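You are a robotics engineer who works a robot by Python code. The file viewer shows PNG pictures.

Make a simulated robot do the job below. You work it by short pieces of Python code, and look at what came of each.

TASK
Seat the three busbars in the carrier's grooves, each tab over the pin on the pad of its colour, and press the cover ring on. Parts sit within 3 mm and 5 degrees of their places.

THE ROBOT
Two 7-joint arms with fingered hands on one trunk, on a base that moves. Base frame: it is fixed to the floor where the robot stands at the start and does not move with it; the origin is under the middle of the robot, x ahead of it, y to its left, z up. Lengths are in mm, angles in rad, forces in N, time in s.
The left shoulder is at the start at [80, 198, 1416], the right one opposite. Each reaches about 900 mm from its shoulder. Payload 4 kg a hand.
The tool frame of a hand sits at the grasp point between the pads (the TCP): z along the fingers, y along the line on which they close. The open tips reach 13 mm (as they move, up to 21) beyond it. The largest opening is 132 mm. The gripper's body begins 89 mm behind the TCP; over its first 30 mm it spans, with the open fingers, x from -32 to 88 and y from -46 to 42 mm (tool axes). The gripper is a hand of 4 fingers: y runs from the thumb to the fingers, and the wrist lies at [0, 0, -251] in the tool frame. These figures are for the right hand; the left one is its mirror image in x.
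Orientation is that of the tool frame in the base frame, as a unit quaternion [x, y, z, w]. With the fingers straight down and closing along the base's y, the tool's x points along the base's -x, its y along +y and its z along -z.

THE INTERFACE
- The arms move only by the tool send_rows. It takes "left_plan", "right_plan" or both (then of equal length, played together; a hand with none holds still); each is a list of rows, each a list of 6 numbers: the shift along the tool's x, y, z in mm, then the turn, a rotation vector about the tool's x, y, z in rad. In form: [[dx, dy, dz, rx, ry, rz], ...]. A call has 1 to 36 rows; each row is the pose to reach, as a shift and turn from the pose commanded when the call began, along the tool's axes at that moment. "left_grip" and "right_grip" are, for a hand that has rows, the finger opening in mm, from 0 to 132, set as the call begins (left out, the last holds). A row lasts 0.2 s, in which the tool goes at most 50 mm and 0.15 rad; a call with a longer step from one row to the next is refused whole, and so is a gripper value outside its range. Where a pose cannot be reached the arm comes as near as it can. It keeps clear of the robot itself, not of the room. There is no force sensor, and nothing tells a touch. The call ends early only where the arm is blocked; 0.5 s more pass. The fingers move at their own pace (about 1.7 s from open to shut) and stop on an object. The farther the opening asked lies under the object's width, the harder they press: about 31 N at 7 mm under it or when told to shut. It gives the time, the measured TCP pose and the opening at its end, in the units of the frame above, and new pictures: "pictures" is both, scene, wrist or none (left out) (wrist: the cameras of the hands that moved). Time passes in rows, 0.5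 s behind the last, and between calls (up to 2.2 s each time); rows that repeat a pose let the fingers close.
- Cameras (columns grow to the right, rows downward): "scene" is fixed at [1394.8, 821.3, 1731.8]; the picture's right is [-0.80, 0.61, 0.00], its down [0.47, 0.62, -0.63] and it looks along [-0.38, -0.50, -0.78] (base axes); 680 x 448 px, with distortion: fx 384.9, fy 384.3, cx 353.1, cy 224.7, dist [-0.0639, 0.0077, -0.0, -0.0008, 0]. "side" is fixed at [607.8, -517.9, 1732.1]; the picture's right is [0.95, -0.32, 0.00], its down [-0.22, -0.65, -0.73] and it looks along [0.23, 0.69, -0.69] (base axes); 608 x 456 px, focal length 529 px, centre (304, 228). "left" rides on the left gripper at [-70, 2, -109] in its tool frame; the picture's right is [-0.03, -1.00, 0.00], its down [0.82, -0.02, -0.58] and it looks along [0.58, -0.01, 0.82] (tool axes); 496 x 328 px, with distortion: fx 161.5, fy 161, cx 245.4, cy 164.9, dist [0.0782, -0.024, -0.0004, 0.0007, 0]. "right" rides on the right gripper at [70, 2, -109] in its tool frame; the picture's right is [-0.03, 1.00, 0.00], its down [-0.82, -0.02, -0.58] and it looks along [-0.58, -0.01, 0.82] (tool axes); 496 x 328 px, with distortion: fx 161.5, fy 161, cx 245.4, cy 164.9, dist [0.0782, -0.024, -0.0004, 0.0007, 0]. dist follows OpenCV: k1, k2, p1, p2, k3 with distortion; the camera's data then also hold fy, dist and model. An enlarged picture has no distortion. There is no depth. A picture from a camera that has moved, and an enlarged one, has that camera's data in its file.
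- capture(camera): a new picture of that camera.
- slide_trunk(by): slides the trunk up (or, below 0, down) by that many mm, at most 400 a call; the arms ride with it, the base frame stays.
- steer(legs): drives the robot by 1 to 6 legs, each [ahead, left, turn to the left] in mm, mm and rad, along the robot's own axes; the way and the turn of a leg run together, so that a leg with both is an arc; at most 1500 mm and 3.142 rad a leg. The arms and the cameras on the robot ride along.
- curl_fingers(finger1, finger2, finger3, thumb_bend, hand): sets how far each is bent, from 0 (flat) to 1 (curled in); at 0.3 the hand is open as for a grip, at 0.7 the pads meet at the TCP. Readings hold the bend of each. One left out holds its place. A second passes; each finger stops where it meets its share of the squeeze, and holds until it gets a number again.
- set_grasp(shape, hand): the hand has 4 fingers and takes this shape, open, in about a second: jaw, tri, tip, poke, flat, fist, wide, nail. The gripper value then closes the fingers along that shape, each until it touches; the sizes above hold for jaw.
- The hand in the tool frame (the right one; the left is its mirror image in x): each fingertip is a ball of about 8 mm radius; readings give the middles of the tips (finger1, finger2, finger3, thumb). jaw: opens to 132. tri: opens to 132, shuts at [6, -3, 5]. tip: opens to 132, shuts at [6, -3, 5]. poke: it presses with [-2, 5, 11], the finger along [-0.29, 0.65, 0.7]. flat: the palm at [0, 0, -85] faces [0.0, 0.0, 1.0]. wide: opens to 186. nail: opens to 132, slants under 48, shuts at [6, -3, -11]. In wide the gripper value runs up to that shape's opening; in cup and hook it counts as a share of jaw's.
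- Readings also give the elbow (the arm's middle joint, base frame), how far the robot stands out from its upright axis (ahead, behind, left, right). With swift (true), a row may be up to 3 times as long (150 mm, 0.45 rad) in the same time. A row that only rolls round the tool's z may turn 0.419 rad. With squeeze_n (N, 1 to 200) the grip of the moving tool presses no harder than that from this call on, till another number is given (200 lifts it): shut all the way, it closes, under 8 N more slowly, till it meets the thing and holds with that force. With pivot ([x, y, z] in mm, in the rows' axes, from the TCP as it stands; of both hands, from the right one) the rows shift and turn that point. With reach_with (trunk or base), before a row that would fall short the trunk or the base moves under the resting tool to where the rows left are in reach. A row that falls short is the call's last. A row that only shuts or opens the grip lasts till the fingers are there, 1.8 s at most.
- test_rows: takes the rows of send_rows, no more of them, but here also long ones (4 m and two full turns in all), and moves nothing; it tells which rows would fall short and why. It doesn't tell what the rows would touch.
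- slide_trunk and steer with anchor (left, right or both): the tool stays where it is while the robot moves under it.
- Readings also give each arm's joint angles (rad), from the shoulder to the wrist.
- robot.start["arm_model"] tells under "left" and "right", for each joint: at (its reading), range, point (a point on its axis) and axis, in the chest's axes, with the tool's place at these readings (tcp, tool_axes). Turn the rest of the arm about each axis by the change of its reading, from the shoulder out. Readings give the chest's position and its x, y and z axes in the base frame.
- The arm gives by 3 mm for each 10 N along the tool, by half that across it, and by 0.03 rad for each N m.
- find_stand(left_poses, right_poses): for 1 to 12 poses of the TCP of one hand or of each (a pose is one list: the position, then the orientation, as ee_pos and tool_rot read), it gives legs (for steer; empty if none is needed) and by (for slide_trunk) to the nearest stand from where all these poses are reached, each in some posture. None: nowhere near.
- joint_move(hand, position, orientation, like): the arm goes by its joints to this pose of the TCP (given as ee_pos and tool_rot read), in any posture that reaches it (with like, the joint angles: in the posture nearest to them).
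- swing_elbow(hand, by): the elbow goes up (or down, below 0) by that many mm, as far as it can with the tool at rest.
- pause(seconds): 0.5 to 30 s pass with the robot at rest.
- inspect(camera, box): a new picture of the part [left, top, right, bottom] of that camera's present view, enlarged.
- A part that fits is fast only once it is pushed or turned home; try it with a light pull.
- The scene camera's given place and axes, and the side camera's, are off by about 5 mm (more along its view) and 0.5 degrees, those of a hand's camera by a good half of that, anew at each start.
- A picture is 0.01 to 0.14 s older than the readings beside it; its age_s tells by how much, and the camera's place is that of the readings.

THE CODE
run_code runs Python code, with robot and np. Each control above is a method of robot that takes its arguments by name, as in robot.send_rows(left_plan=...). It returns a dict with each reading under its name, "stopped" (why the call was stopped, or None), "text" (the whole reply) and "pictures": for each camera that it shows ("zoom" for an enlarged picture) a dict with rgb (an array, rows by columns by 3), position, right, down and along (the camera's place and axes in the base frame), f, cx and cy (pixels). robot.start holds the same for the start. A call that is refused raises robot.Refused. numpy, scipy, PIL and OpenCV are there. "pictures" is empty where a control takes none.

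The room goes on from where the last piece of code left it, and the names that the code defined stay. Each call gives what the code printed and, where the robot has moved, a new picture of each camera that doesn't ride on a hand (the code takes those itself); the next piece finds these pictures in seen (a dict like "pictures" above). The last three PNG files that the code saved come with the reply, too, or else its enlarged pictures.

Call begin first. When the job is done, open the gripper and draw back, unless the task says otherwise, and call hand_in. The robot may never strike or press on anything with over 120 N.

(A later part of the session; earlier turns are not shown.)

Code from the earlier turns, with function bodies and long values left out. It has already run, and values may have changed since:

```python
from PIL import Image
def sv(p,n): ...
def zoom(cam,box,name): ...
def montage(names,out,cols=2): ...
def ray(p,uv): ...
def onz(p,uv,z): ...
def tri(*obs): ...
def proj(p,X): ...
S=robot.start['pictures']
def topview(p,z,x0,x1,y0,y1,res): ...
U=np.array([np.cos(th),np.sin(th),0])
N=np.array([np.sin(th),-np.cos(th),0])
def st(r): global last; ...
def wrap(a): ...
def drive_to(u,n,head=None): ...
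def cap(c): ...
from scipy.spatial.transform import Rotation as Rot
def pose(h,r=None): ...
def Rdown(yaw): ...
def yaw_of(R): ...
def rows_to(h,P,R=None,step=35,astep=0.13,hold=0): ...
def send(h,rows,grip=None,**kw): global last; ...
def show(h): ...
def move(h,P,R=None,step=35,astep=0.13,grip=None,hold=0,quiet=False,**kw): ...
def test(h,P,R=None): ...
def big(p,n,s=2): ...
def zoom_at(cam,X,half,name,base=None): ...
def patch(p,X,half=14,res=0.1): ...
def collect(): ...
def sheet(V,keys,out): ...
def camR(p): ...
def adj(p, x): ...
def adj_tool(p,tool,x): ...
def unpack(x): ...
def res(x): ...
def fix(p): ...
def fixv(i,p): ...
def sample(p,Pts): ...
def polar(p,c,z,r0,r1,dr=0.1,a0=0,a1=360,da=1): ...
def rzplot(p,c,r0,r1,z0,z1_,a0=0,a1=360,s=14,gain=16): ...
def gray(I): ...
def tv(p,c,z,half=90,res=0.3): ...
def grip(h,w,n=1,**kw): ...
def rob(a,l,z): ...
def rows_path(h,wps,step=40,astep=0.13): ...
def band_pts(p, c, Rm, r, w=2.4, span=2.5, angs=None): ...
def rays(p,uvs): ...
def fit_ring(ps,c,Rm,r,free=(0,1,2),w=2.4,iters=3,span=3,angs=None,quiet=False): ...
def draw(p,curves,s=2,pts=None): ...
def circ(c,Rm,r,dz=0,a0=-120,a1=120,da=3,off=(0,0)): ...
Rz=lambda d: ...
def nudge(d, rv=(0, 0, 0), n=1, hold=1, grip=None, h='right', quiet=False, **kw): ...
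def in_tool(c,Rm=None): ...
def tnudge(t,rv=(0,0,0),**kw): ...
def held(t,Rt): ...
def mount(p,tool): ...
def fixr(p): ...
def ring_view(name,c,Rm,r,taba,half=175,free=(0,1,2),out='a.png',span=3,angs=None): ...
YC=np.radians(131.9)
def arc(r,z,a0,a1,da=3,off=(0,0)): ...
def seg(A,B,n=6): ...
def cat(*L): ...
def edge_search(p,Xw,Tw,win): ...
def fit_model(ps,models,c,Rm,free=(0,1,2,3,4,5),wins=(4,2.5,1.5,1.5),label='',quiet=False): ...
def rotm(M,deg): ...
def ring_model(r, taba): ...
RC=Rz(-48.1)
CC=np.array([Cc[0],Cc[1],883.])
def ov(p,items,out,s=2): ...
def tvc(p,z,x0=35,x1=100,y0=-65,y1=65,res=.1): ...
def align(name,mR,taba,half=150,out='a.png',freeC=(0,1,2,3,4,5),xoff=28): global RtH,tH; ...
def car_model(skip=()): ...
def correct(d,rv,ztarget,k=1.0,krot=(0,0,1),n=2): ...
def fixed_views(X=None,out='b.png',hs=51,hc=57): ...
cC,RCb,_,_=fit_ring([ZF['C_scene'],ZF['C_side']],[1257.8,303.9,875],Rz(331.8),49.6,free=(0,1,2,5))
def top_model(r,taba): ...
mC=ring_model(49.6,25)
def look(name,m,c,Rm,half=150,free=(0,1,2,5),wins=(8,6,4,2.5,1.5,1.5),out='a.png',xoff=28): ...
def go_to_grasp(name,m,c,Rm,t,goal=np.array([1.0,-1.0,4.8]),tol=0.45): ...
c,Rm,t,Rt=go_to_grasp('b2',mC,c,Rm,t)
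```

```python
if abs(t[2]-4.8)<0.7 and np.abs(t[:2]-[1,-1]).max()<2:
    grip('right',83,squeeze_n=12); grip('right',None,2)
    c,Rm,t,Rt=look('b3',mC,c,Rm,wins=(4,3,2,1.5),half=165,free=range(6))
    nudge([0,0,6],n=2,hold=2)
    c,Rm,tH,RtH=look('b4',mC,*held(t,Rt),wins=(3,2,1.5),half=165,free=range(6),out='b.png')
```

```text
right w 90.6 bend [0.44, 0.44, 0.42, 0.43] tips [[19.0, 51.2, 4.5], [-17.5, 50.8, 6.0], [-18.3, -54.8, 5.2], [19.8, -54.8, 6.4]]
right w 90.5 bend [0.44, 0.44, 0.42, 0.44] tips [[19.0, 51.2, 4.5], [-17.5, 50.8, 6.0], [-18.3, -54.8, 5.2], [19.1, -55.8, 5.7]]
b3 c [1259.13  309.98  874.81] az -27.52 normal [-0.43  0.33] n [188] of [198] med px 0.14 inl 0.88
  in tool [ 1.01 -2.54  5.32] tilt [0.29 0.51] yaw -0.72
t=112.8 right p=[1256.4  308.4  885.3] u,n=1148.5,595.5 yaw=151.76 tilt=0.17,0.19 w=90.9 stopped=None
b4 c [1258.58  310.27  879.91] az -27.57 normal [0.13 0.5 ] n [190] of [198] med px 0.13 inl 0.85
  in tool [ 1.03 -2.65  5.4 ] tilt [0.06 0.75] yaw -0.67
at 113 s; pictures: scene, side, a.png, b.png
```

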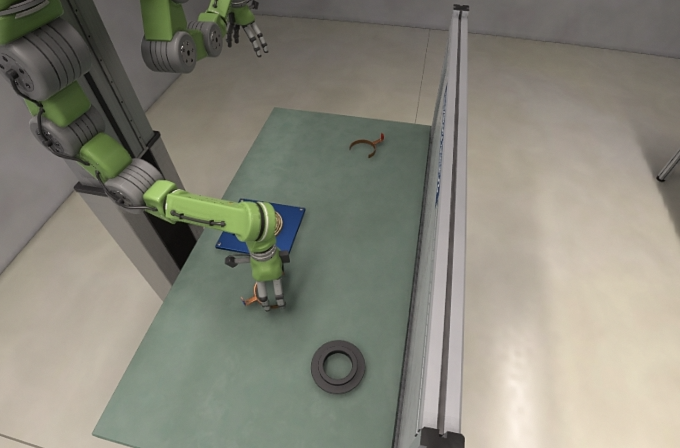

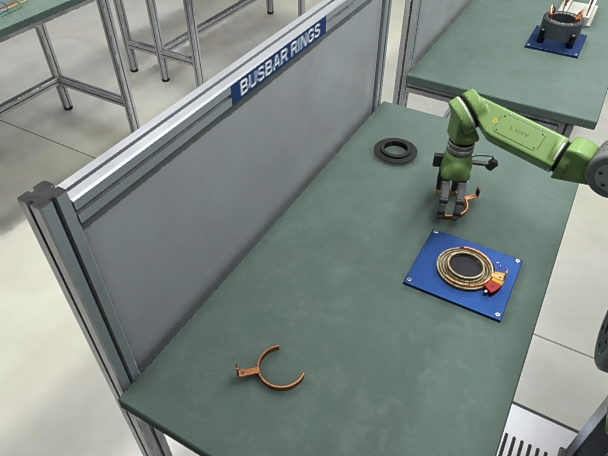

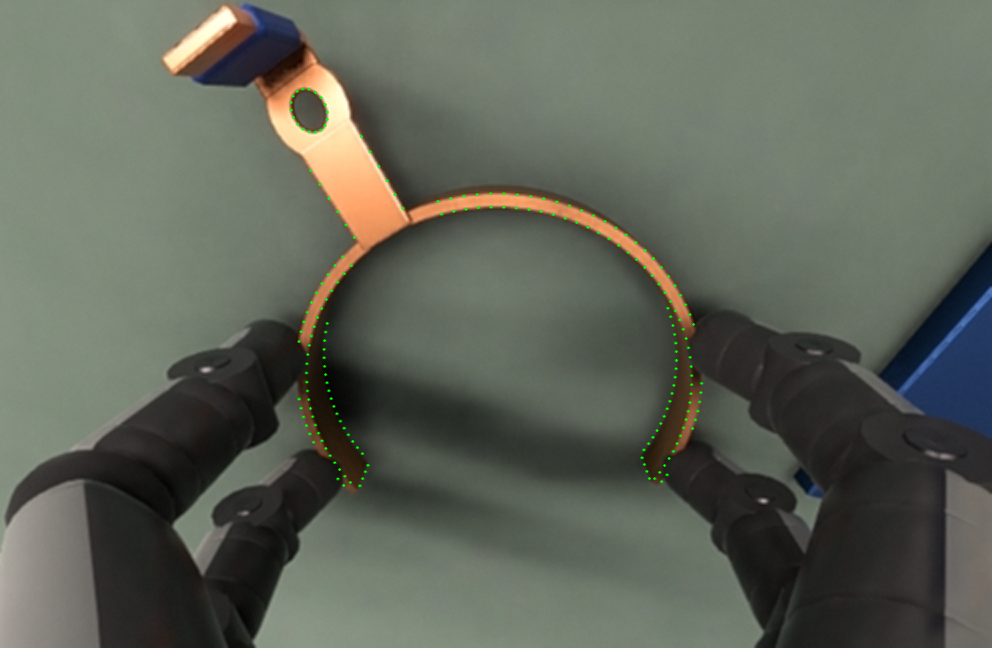

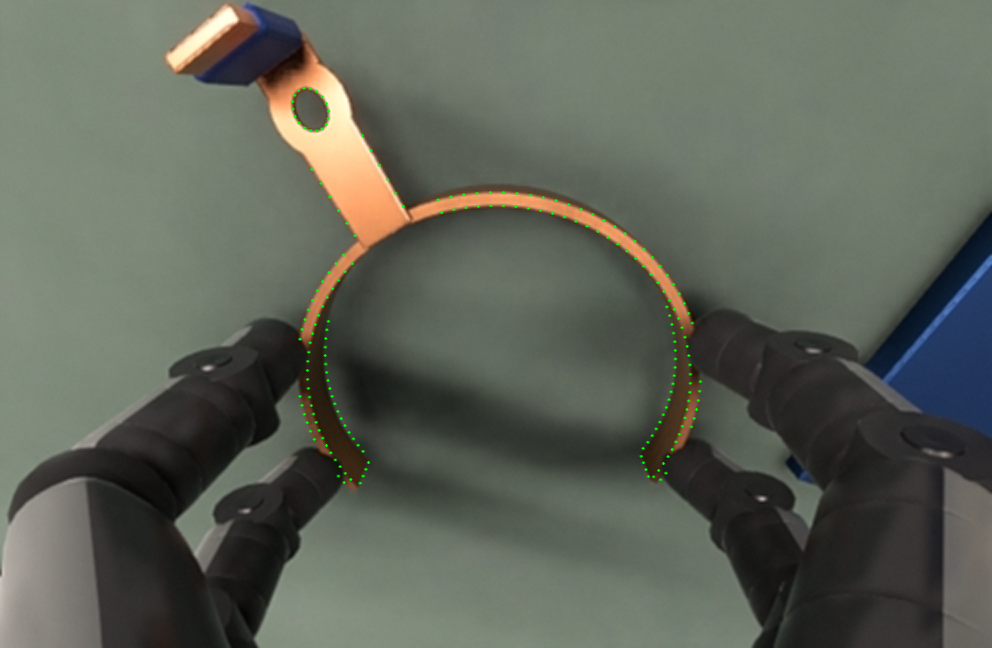

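```python
last=robot.pause(seconds=5)
t0=tH.copy()
c,Rm,tH,RtH=look('b4',mC,*held(tH,RtH),wins=(3,2,1.5),half=165,free=range(6),out=None)
assert abs(tH[2]-t0[2])<0.25
def place_pose(zb):
    # tool pose that puts the held ring's bottom zb over the mouth
    Rt_=RC*RtH.inv(); return CC+[0,0,14+zb]-Rt_.apply(tH),Rt_
p,R=pose('right'); move('right',[p[0],p[1],946],R,step=15)
P_,R_=place_pose(44); move('right',P_,R_,step=25,astep=0.1,hold=1)
P_,R_=place_pose(14); move('right',P_,R_,step=10,hold=2)
d,rv=align('b5',mC,25,half=160,freeC=(0,1,2,5))
```

```text
b4 c [1258.3   310.15  879.87] az -27.40 normal [0.07 0.3 ] n [192] of [198] med px 0.13 inl 0.85
  in tool [ 0.88 -2.55  5.44] tilt [0.03 0.55] yaw -0.84
t=119.3 right p=[1255.9  309.4  945.4] u,n=1148.8,594.5 yaw=151.76 tilt=0.17,0.19 w=90.8 stopped=None
t=121.5 right p=[1184.2   98.5  946.8] u,n=955.9,705.9 yaw=131.33 tilt=0.24,0.52 w=80.4 stopped=None
t=122.8 right p=[1183.3  104.4  917.4] u,n=959.1,700.9 yaw=130.71 tilt=0.34,0.47 w=80.4 stopped=None
ring c [1186.37  105.61  909.5 ] az -48.80 normal [-3.02  2.6 ] n [109] of [198] med px 0.51 inl 0.58
  in tool [ 1.11 -3.04  7.93] [ 4.08 -0.03]
carrier c [1185.63  103.86  882.27] az -48.29 normal [0. 0.] n [147] of [162] med px 0.15 inl 0.83
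  ring bottom vs groove mouth (carrier axes) [ 0.16  1.85 13.26] rot deg [ 0.54 -3.96 -0.49]
at 123 s; pictures: scene, side, a.png
```

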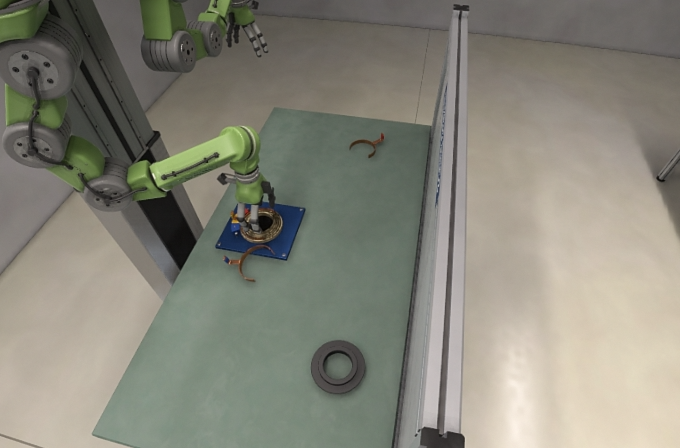

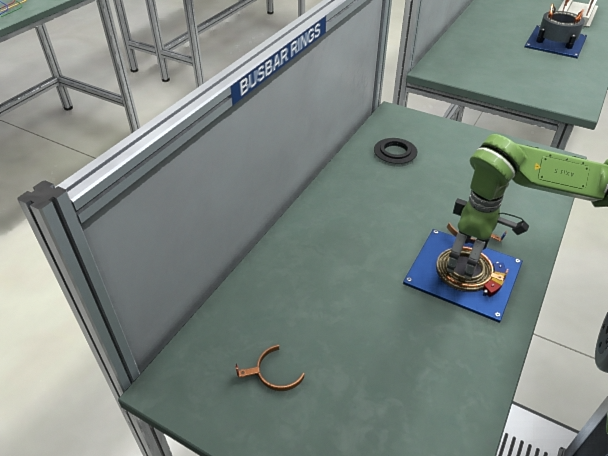

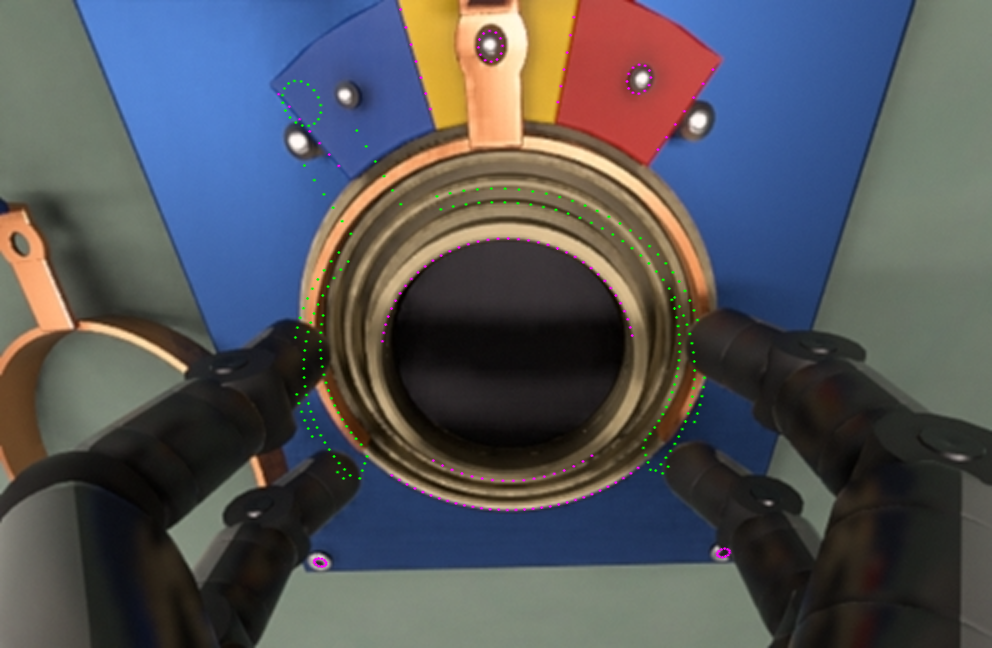

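```python
p,R=pose('right'); move('right',[p[0],p[1],975],Rdown(YC),grip=114)
move('right',CC-130*U-40*N+[0,0,110],Rdown(YC))
fs,fc=fixed_views(np.array([1255,215,875.]),'a.png',hs=51,hc=57)
Image.fromarray(np.hstack([tv(fc,[1255,215],880),tv(fs,[1255,215],880)])).save('b.png')
```

```text
t=123.7 right p=[1183.3  104.2  973.7] u,n=959.0,701.0 yaw=132.10 tilt=-0.03,-0.36 w=109.8 stopped=None
t=125.0 right p=[1061.5   47.6  993.1] u,n=830.0,663.4 yaw=132.10 tilt=-0.06,0.15 w=112.0 stopped=None
at 125 s; pictures: scene, side, a.png, b.png
```

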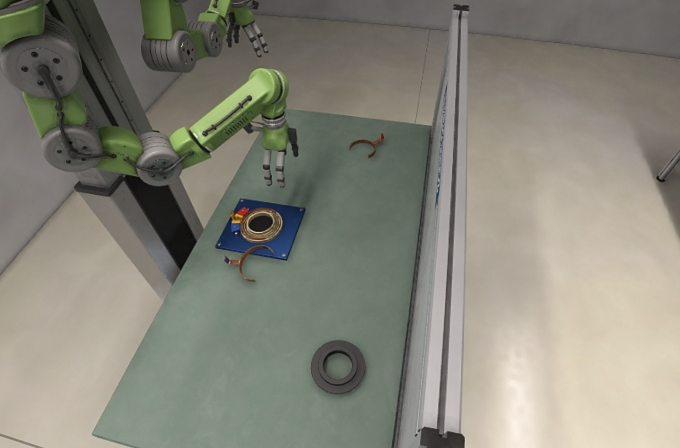

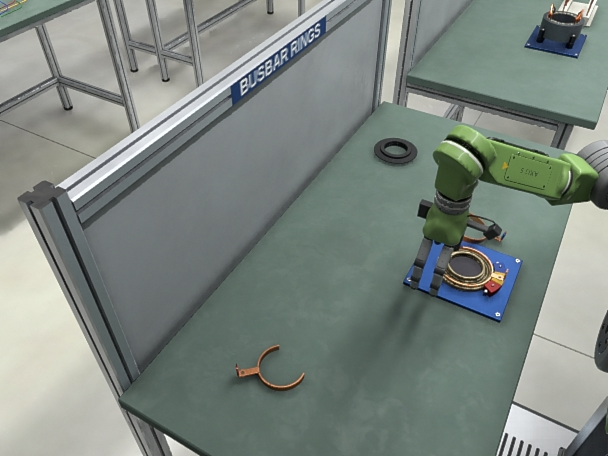

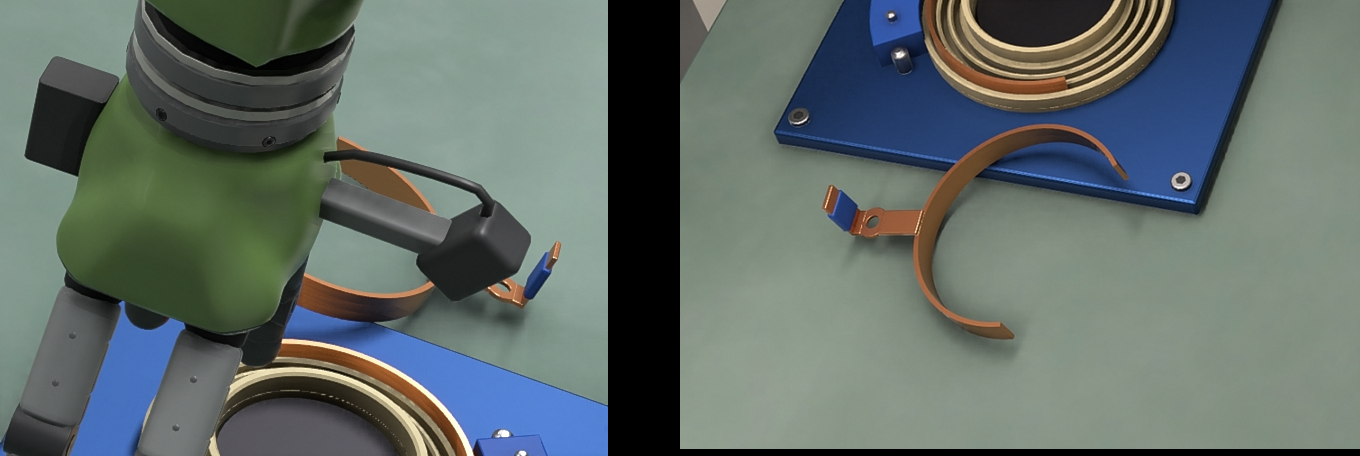

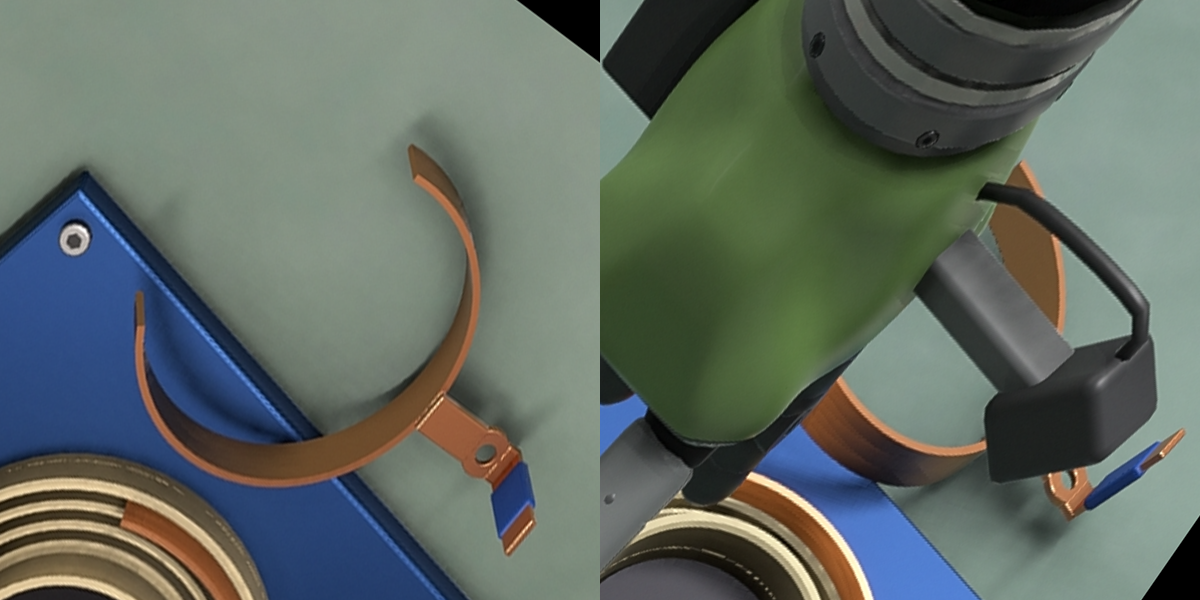

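```python
move('right',CC+150*U+10*N+[0,0,90],Rdown(YC),grip=132,hold=1)
fs=fix(zoom_at('side',np.array([1255,215,875.]),51,'fs',S['side']))
pr=fixr(cap('right')); big(pr,'a.png'); big(fs,'b.png')
```

```text
t=127.4 right p=[1307.3  192.5  973.3] u,n=1110.4,716.3 yaw=131.59 tilt=0.21,-0.09 w=130.3 stopped=None
at 127 s; pictures: scene, side, a.png, b.png
```

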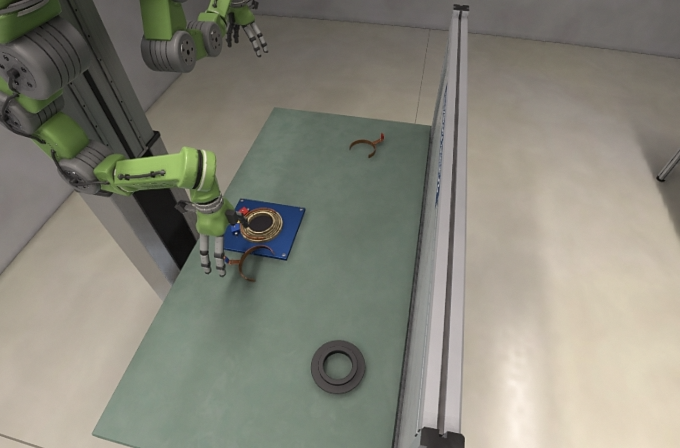

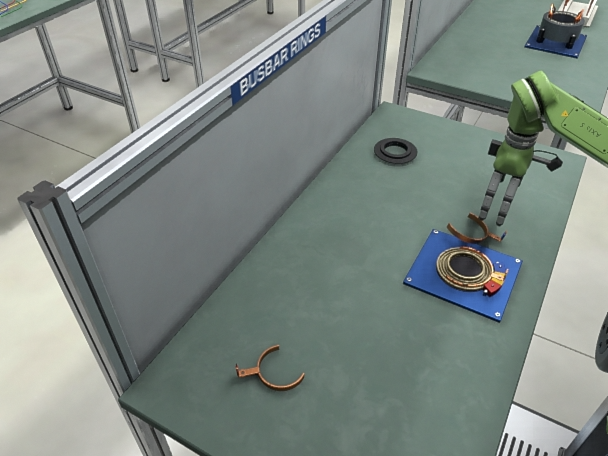

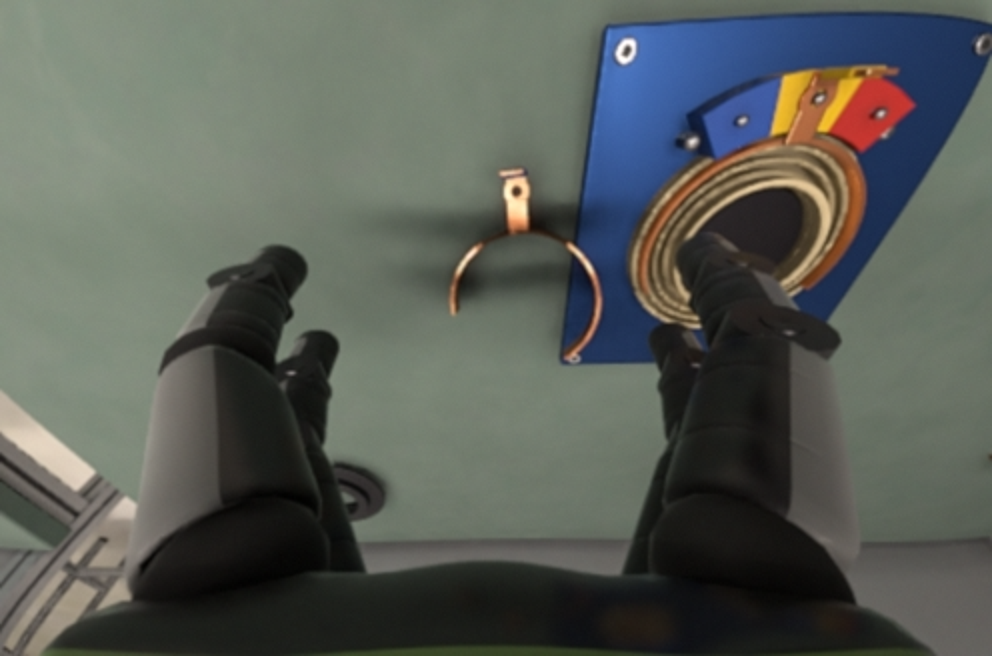

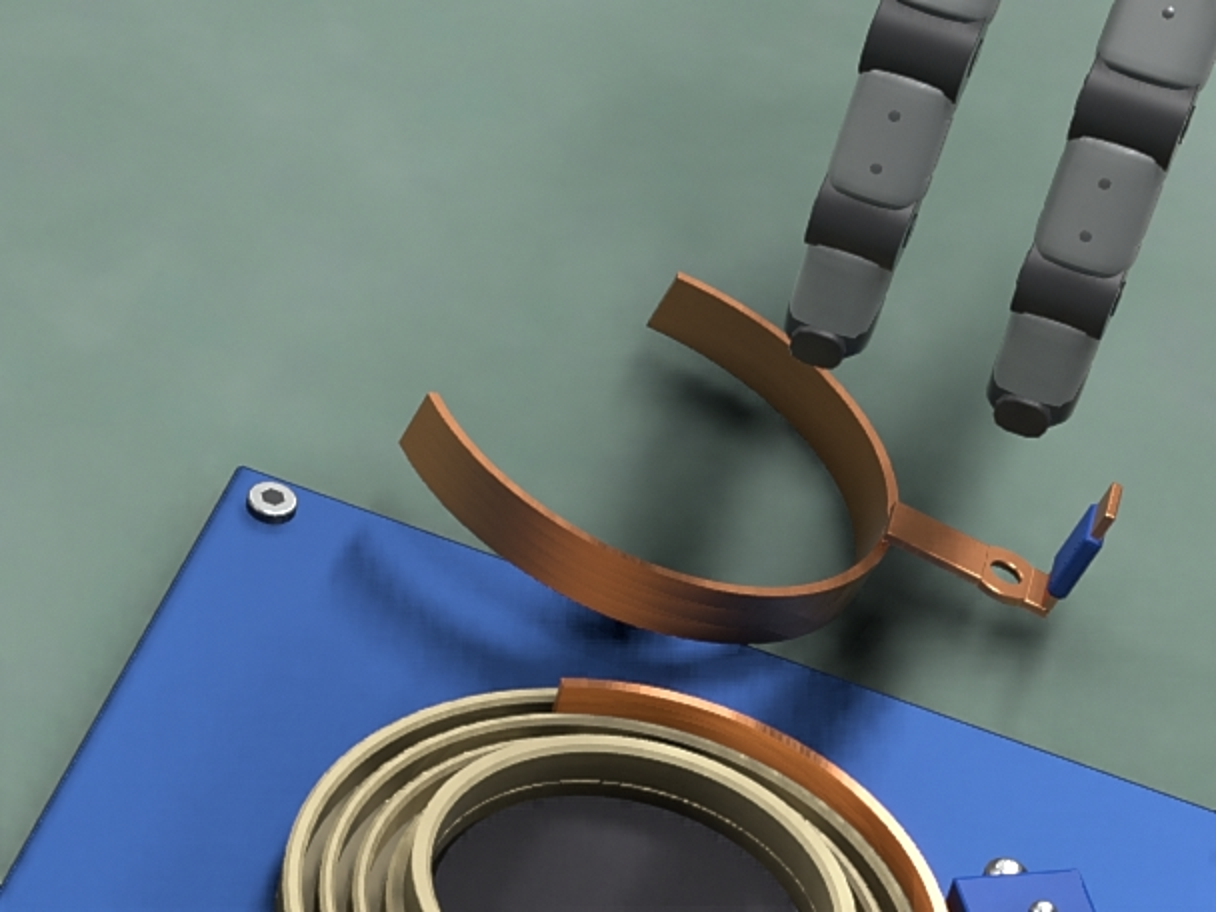

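```python
e1=tri((fs,(682/2,275/2)),(fc,(1000-680,324)))[0]; e2=tri((fs,(433/2,395/2)),(fc,(1116-680,162)))[0]; ho=tri((fs,(1006/2,572/2)),(fc,(873-680,221)))[0]
def pol(r,a,z=0): return np.array([r*np.cos(np.radians(a)),r*np.sin(np.radians(a)),z])
Mo=np.array([pol(49.6,120),pol(49.6,-120),pol(72.4,25,2.4)]); Wo=np.array([e1,e2,ho]); print(Wo)
Rm,_=Rot.align_vectors(Wo-Wo.mean(0),Mo-Mo.mean(0)); c=Wo.mean(0)-Rm.apply(Mo.mean(0))
m=top_model(49.6,25); c,Rm=fit_model([fs,fc],[m,m],c,Rm,wins=(3,2,1.5),label='blue')
print('carrier axes',RC.inv().apply(c-CC))
for a in(-120,-90,-60,-30,0,30,60,90,120): X=c+Rm.apply(pol(49.6,a)); print(a,RC.inv().apply(X-CC)[:2],'top',X[2].round(1),'bottom',(X+Rm.apply([0,0,-14]))[2].round(1))
ov(fc,[(c,Rm,m,(0,255,0))],'a.png')
```

```text
[[1289.91  253.68  882.58]
 [1210.73  221.61  901.35]
 [1309.59  165.26  875.32]]
blue c [1259.08  215.12  888.14] az -69.79 normal [14.1  -2.72] n [163, 172] of [172, 172] med px 0.23 inl 0.78
carrier axes [-34.27 129.35   5.14]
-120 [-71.48  99.  ] top 900.6 bottom 887.0
-90 [-50.86  83.82] top 898.7 bottom 885.1
-60 [-25.8   80.83] top 894.0 bottom 880.4
-30 [-3.01 90.85] top 887.7 bottom 874.2
0 [ 11.41 111.18] top 881.6 bottom 868.0
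30 [ 13.59 136.38] top 877.2 bottom 863.6
60 [  2.94 159.7 ] top 875.7 bottom 862.2
90 [-17.68 174.89] top 877.6 bottom 864.0
120 [-42.74 177.87] top 882.3 bottom 868.7
at 127 s; pictures: a.png
```

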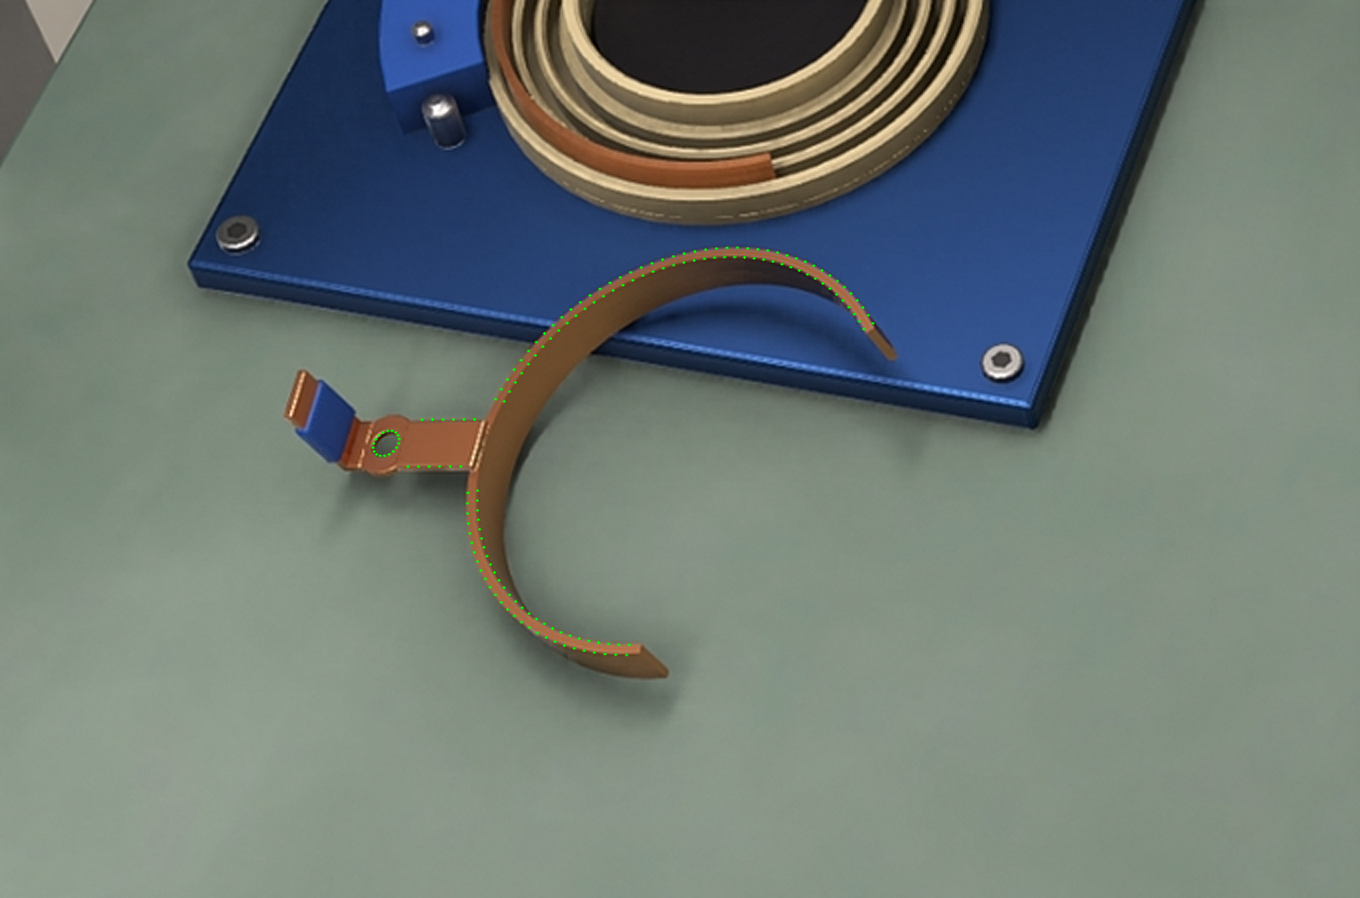

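```python
e=RC.apply(pol(1,55)); Rdrag=Rdown(YC-np.radians(35)); P0=c+e*(12+74)
move('right',[P0[0],P0[1],940],Rdrag,hold=1)
move('right',[P0[0],P0[1],900],Rdrag,step=15,hold=1)
move('right',[P0[0],P0[1],877.5],Rdrag,step=8,hold=1)
fixed_views(np.array([1275,225,875.]),'a.png')
nudge(e*84,n=21,hold=1)
nudge(-e*10,n=2,hold=0)
nudge([0,0,55],n=4,hold=1)
fs,fc=fixed_views(np.array([1315,225,875.]),'b.png')
```

```text
t=128.7 right p=[1311.7  196.   970. ] u,n=1116.0,716.5 yaw=127.64 tilt=0.26,0.00 w=130.3 stopped=stopped in row 2 (right hand): the arm was blocked (arm near the robot's body); the commanded pose is now the measured one
t=129.9 right p=[1314.6  200.6  961.4] u,n=1121.3,715.0 yaw=124.46 tilt=0.31,0.10 w=130.3 stopped=stopped in row 3 (right hand): the arm was blocked (arm near the robot's body); the commanded pose is now the measured one
t=133.6 right p=[1343.5  223.9  879.1] u,n=1158.4,716.5 yaw=96.81 tilt=-0.08,-0.09 w=130.3 stopped=None
t=138.3 right p=[1427.2  235.   879.5] u,n=1228.6,763.3 yaw=96.81 tilt=-0.08,-0.09 w=130.3 stopped=None
t=138.9 right p=[1418.3  234.1  877.6] u,n=1221.3,758.1 yaw=96.81 tilt=0.00,0.00 w=130.3 stopped=None
t=140.2 right p=[1417.   233.5  934.1] u,n=1220.0,757.7 yaw=96.81 tilt=-0.16,-0.01 w=130.3 stopped=None
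at 140 s; pictures: scene, side, a.png, b.png
```

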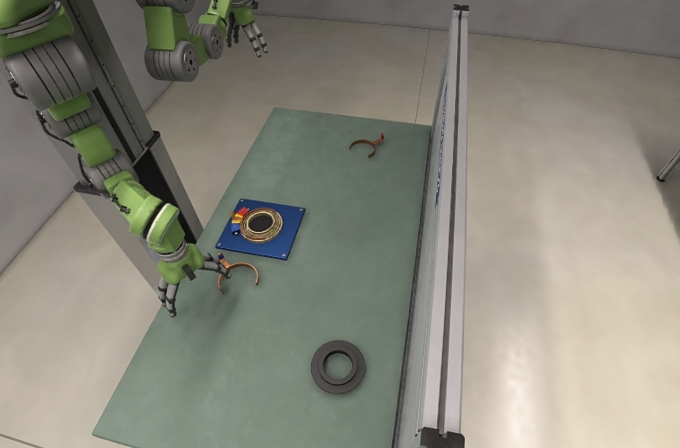

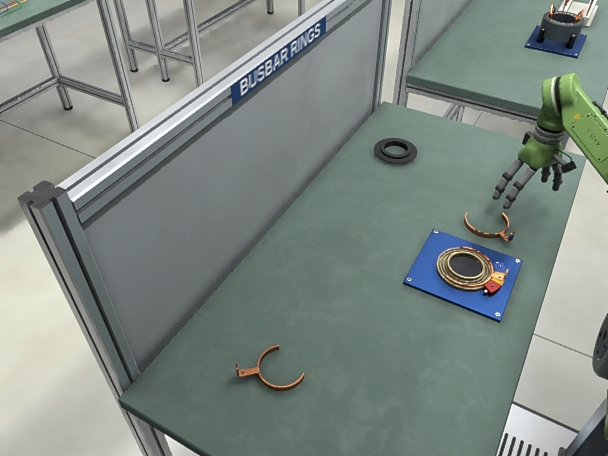

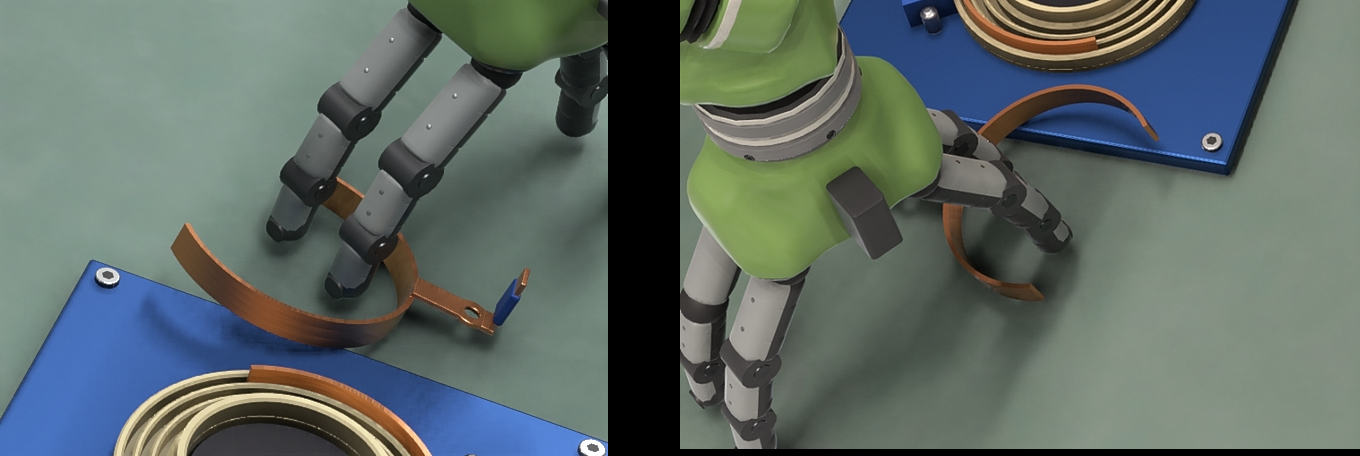

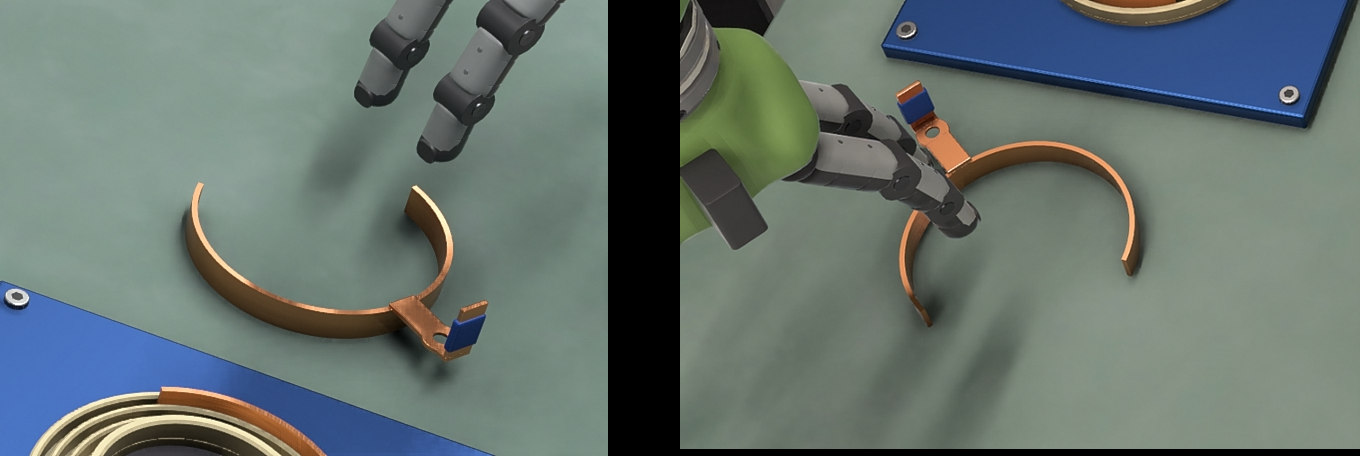

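```python
_send=send
def send(h,rows,grip=None,**kw):
    global last
    a={h+'_plan':rows}
    if grip is not None: a[h+'_grip']=grip
    last=robot.send_rows(**a,**kw)
    if last['stopped'] or 'short' in last['text']:
        show(h); raise RuntimeError(str(last['stopped'])+' | '+last['text'][:300])
    return last
e1=onz(fs,(415,188),875); e2=onz(fs,(201,185),875); ho=onz(fc,(932-680,131),877.4)
Wo=np.array([e1,e2,ho]); Rm,_=Rot.align_vectors(Wo-Wo.mean(0),Mo-Mo.mean(0)); c=Wo.mean(0)-Rm.apply(Mo.mean(0))
c,Rm=fit_model([fs,fc],[m,m],c,Rm,wins=(3,2,1.5),label='blue'); print(RC.inv().apply(c-CC))
cC,RCb=c,Rm
nudge([0,0,20],n=1)
last=robot.steer(legs=[[-70,0,0]]); st(last); show('right')
def az(R): v=R.apply([1,0,0]); return np.arctan2(v[1],v[0])
Rg=Rdown(az(RCb)+np.pi)
print(robot.test_rows(right_plan=rows_path('right',[([c[0],c[1],950],Rg),([c[0],c[1],878],Rg),([c[0],c[1],946],Rg),([CC[0],CC[1],946],Rdown(YC)),([CC[0],CC[1],900],Rdown(YC))]))['text'])
```

```text
blue c [1320.59  224.95  875.42] az -110.00 normal [0.08 0.36] n [127, 160] of [172, 172] med px 0.33 inl 0.71
[ -0.5  181.7   -7.58]
t=140.7 right p=[1417.3  232.5  955. ] u,n=1219.5,758.6 yaw=96.81 tilt=-0.16,-0.01 w=130.3 stopped=None
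t 142.3 stopped None base (1398.7, -233.9, 2.299) u,n 898 1097
t=142.3 right p=[1465.6  178.2  954.9] u,n=1220.1,831.3 yaw=96.81 tilt=-0.09,0.08 w=130.3 stopped=None
every row is in reach
right fingertips at the last pose, as now bent (base frame): [[1142.0, 42.0, 894.0], [1117.0, 69.0, 894.0], [1227.0, 168.0, 894.0], [1252.0, 141.0, 894.0]]
at 142 s; pictures: scene, side
```

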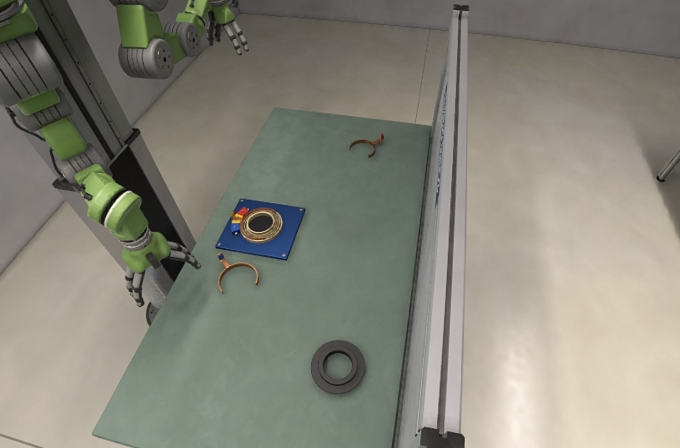

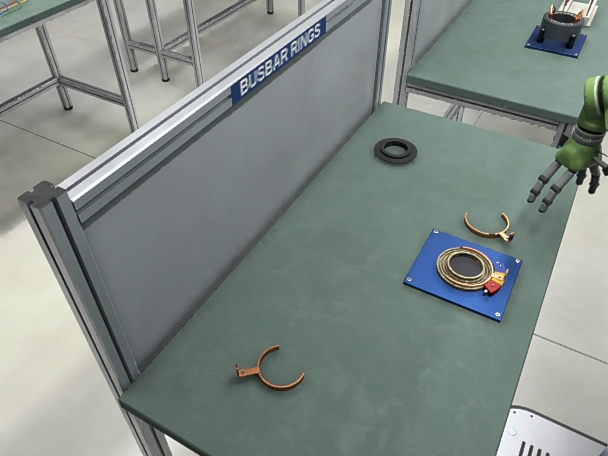

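```python
move('right',[cC[0],cC[1],955],Rg,hold=0)
move('right',[cC[0],cC[1],905],Rg,step=15,hold=2,grip=112)
z=fixr(zoom_at('right',cC+RCb.apply([28,0,0]),150,'b6'))
c,_=fit_model([z],[mC],cC,RCb,free=(0,1,2),wins=(8,6,4,2.5),label='pos')
c,Rm,t,Rt=look('b6',mC,c,RCb,wins=(3,2.5,1.5,1.5))
def go_to_grasp(name,m,c,Rm,t,goal,tol=0.45):
    tnudge(t-goal-[0,0,1.5],n=3,hold=2)
    for i in range(4):
        z=fixr(zoom_at('right',c+Rm.apply([28,0,0]),165,name))
        c,_=fit_model([z],[m],c,Rm,free=(0,1,2),wins=(6,4,2.5),quiet=True)
        c,Rm,t,Rt=look(name,m,c,Rm,wins=(2.5,2,1.5),half=165)
        if abs(t[2]-goal[2])<tol and np.abs(t-goal)[:2].max()<1.3: break
        tnudge((t-goal)*[.7,.7,1],n=1,hold=2)
    return c,Rm,t,Rt
c,Rm,t,Rt=go_to_grasp('b7',mC,c,Rm,t,np.array([1,-1.5,3.0]))
```

```text
t=144.4 right p=[1319.5  228.9  953.2] u,n=1143.6,696.9 yaw=69.96 tilt=0.20,-0.28 w=130.3 stopped=None
t=145.7 right p=[1319.6  224.6  905.2] u,n=1140.8,700.2 yaw=70.21 tilt=-0.07,0.09 w=110.5 stopped=None
pos c [1320.15  227.06  874.37] az -110.00 normal [0.08 0.36] n [198] of [198] med px 0.16 inl 0.91
b6 c [1320.14  227.05  874.31] az -109.84 normal [0.08 0.36] n [198] of [198] med px 0.13 inl 0.86
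  in tool [-2.45  0.27 30.89] tilt [ 0.43 -0.14] yaw 0.05
t=146.8 right p=[1320.1  228.3  879.2] u,n=1143.6,697.8 yaw=70.05 tilt=-0.07,0.09 w=110.5 stopped=None
b7 c [1321.03  227.73  875.13] az -110.03 normal [0.08 0.36] n [198] of [198] med px 0.12 inl 0.84
  in tool [ 0.22 -1.07  4.07] tilt [ 0.43 -0.14] yaw 0.08
t=147.5 right p=[1320.3  228.2  877.2] u,n=1143.7,698.0 yaw=70.05 tilt=-0.07,0.09 w=110.5 stopped=None
b7 c [1321.05  226.75  874.2 ] az -110.03 normal [0.08 0.36] n [195] of [198] med px 0.13 inl 0.84
  in tool [ 1.11 -1.2   3.  ] tilt [ 0.43 -0.14] yaw 0.08
at 148 s; pictures: scene, side, a.png
```

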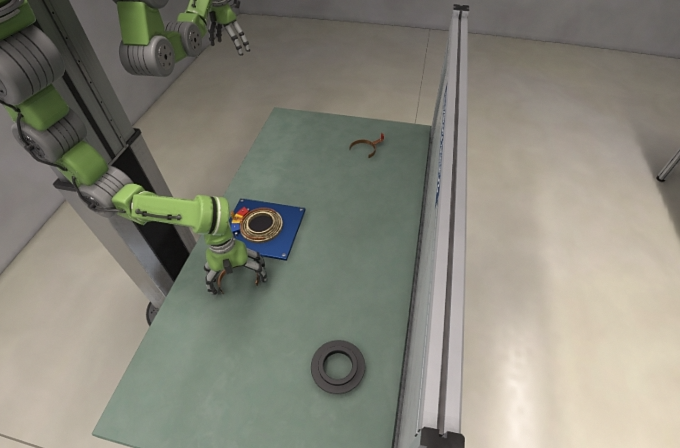

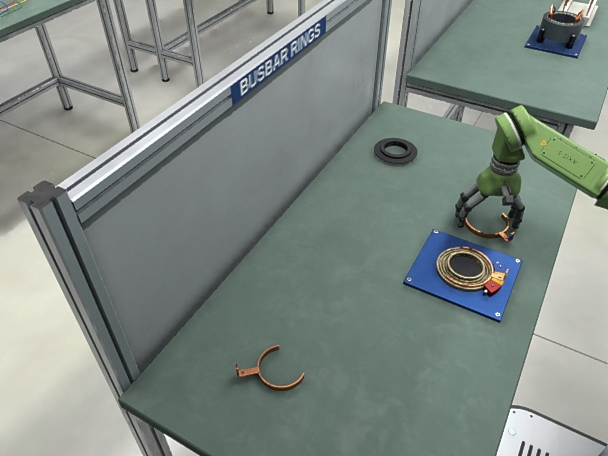

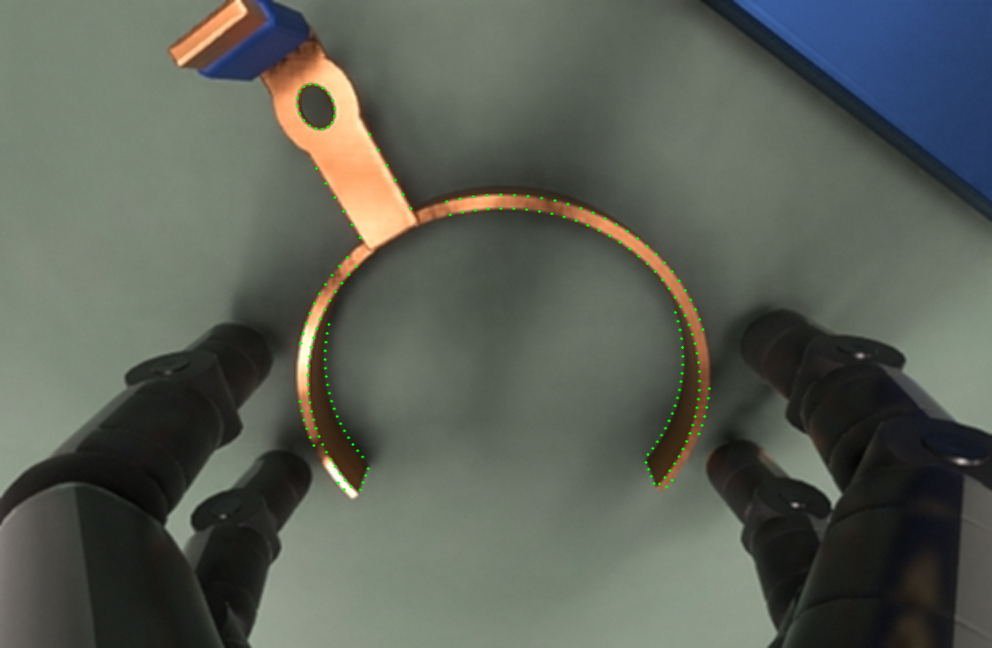

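```python
grip('right',80,squeeze_n=12); grip('right',None,2)
c,Rm,t,Rt=look('b8',mC,c,Rm,wins=(4,3,2,1.5),half=165,free=range(6),out=None)
nudge([0,0,5],n=2,hold=2)
c,Rm,tH,RtH=look('b8',mC,*held(t,Rt),wins=(3,2,1.5),half=165,free=range(6),out=None)
p,R=pose('right'); wp=[(p+U*50,Rz(15)*R),(p,R),(p-N*50,None),(p,None),(p,None)]
send('right',rows_path('right',wp,step=25)); show('right')
c,Rm,tH,RtH=look('b9',mC,*held(tH,RtH),wins=(3,2,1.5),half=165,free=range(6)); print(last['right_fingertips'])
```

```text
right w 91.0 bend [0.44, 0.44, 0.42, 0.43] tips [[18.1, 51.5, 6.1], [-18.2, 51.2, 6.7], [-18.0, -54.0, 5.1], [19.4, -54.5, 5.7]]
right w 90.7 bend [0.44, 0.44, 0.42, 0.43] tips [[18.1, 51.5, 6.1], [-18.2, 51.2, 6.7], [-18.0, -54.0, 5.1], [19.4, -54.5, 5.7]]
b8 c [1321.99  226.06  874.57] az -109.25 normal [-0.02 -0.35] n [194] of [198] med px 0.23 inl 0.85
  in tool [ 1.35 -2.29  2.52] tilt [-0.3  -0.15] yaw -0.54
t=150.3 right p=[1319.3  229.4  882.4] u,n=1143.8,696.4 yaw=70.21 tilt=-0.23,0.12 w=90.7 stopped=None
b8 c [1320.98  227.35  879.76] az -109.30 normal [-0.01 -0.26] n [194] of [198] med px 0.19 inl 0.84
  in tool [ 1.36 -2.29  2.63] tilt [-0.21 -0.18] yaw -0.49
t=153.6 right p=[1320.6  227.2  883.3] u,n=1143.3,698.9 yaw=70.05 tilt=-0.07,0.09 w=90.7 stopped=None
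b9 c [1322.24  225.14  880.75] az -109.49 normal [-0.18 -0.49] n [191] of [198] med px 0.20 inl 0.82
  in tool [ 1.38 -2.25  2.54] tilt [-0.46 -0.09] yaw -0.46
[[18.1, 51.5, 6.1], [-18.2, 51.2, 6.7], [-18.0, -54.0, 5.1], [19.4, -54.5, 5.7]]
at 154 s; pictures: scene, side, a.png
```

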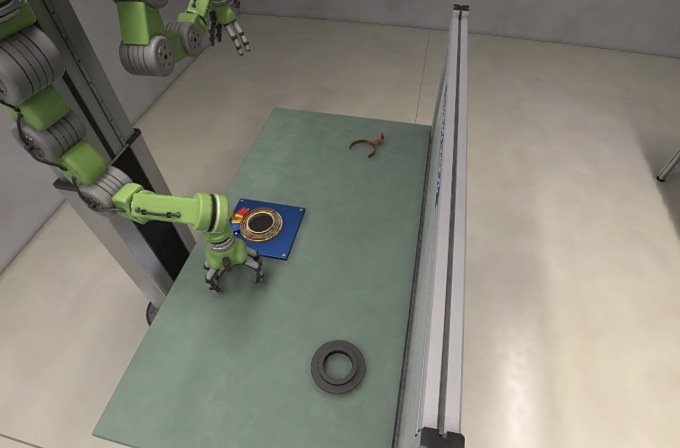

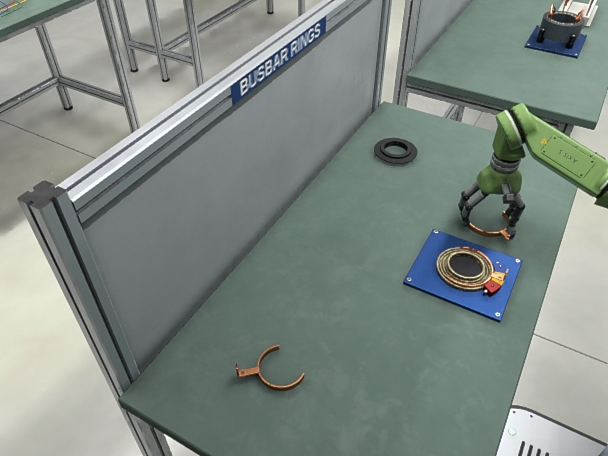

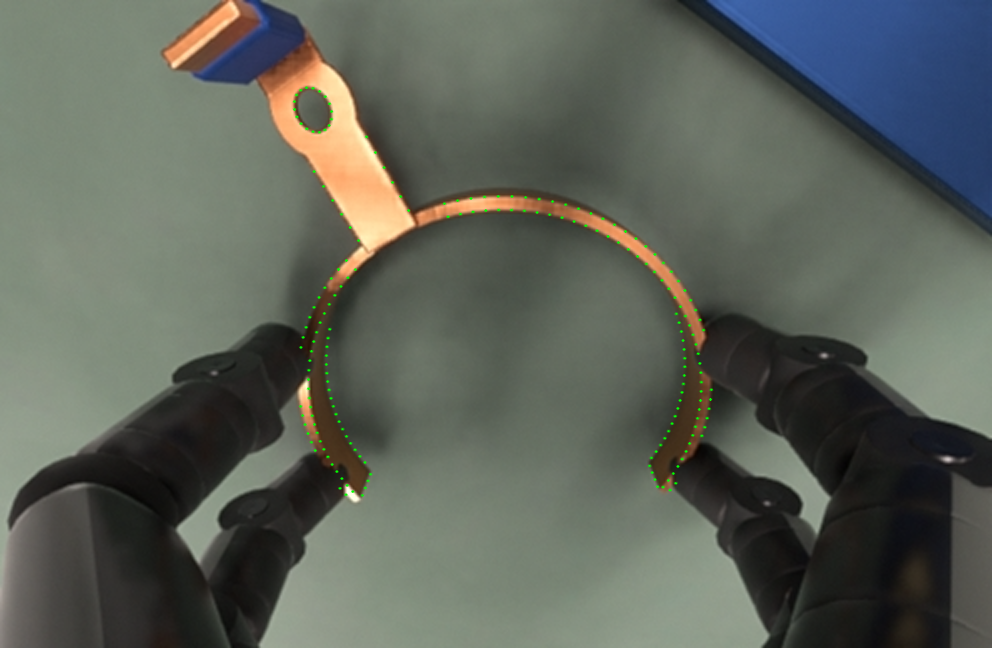

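```python
def smooth(P_,R_=None,n=14,hold=1):
    p0,R0=pose('right'); R_=R0 if R_ is None else R_
    x=np.r_[R0.inv().apply(np.array(P_,float)-p0),(R0.inv()*R_).as_rotvec()]
    rows=[list(map(float,x*(0.5-0.5*np.cos(np.pi*(k+1)/n)))) for k in range(n)]
    send('right',rows+[rows[-1]]*hold); show('right')
p,R=pose('right'); P_,R_=place_pose(42)
smooth([p[0],p[1],890],R_,n=16)
c,Rm,tH,RtH=look('b9',mC,*held(tH,RtH),wins=(3,2,1.5),half=165,free=range(6),out=None)
assert abs(tH[2]-2.55)<0.5
P_,R_=place_pose(42); smooth([p[0],p[1],P_[2]],R_,n=7,hold=0)
smooth(P_,R_,n=18,hold=0); assert last['right_gripper_width']>88
P_,R_=place_pose(14); smooth(P_,R_,n=6,hold=2)
d,rv=align('b10',mC,25,half=160,freeC=(0,1,2,5))
```

```text
t=157.1 right p=[1319.8  227.1  891.1] u,n=1142.6,698.5 yaw=131.33 tilt=0.27,-0.25 w=90.7 stopped=None
b9 c [1322.36  227.59  888.29] az -48.15 normal [-0.06 -0.23] n [190] of [198] med px 0.13 inl 0.79
  in tool [ 1.3  -2.24  2.82] tilt [-0.49 -0.16] yaw -0.52
t=158.8 right p=[1320.1  227.6  941.6] u,n=1143.2,698.3 yaw=131.69 tilt=-0.03,-0.62 w=90.7 stopped=None
t=162.8 right p=[1183.3  103.3  938.5] u,n=958.4,701.7 yaw=131.07 tilt=0.17,-0.46 w=90.7 stopped=None
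t=164.5 right p=[1182.2  102.   914.9] u,n=956.7,702.0 yaw=131.59 tilt=0.32,-0.40 w=90.7 stopped=None
ring c [1184.82  102.48  912.25] az -47.94 normal [ 0.06 -0.23] n [189] of [198] med px 0.13 inl 0.89
  in tool [ 1.35 -2.28  2.66] [-0.72 -0.13]
carrier c [1185.09  103.33  881.77] az -48.28 normal [0. 0.] n [145] of [162] med px 0.13 inl 0.79
  ring bottom vs groove mouth (carrier axes) [ 0.39 -0.74 16.48] rot deg [0.11 0.21 0.34]
at 165 s; pictures: scene, side, a.png
```

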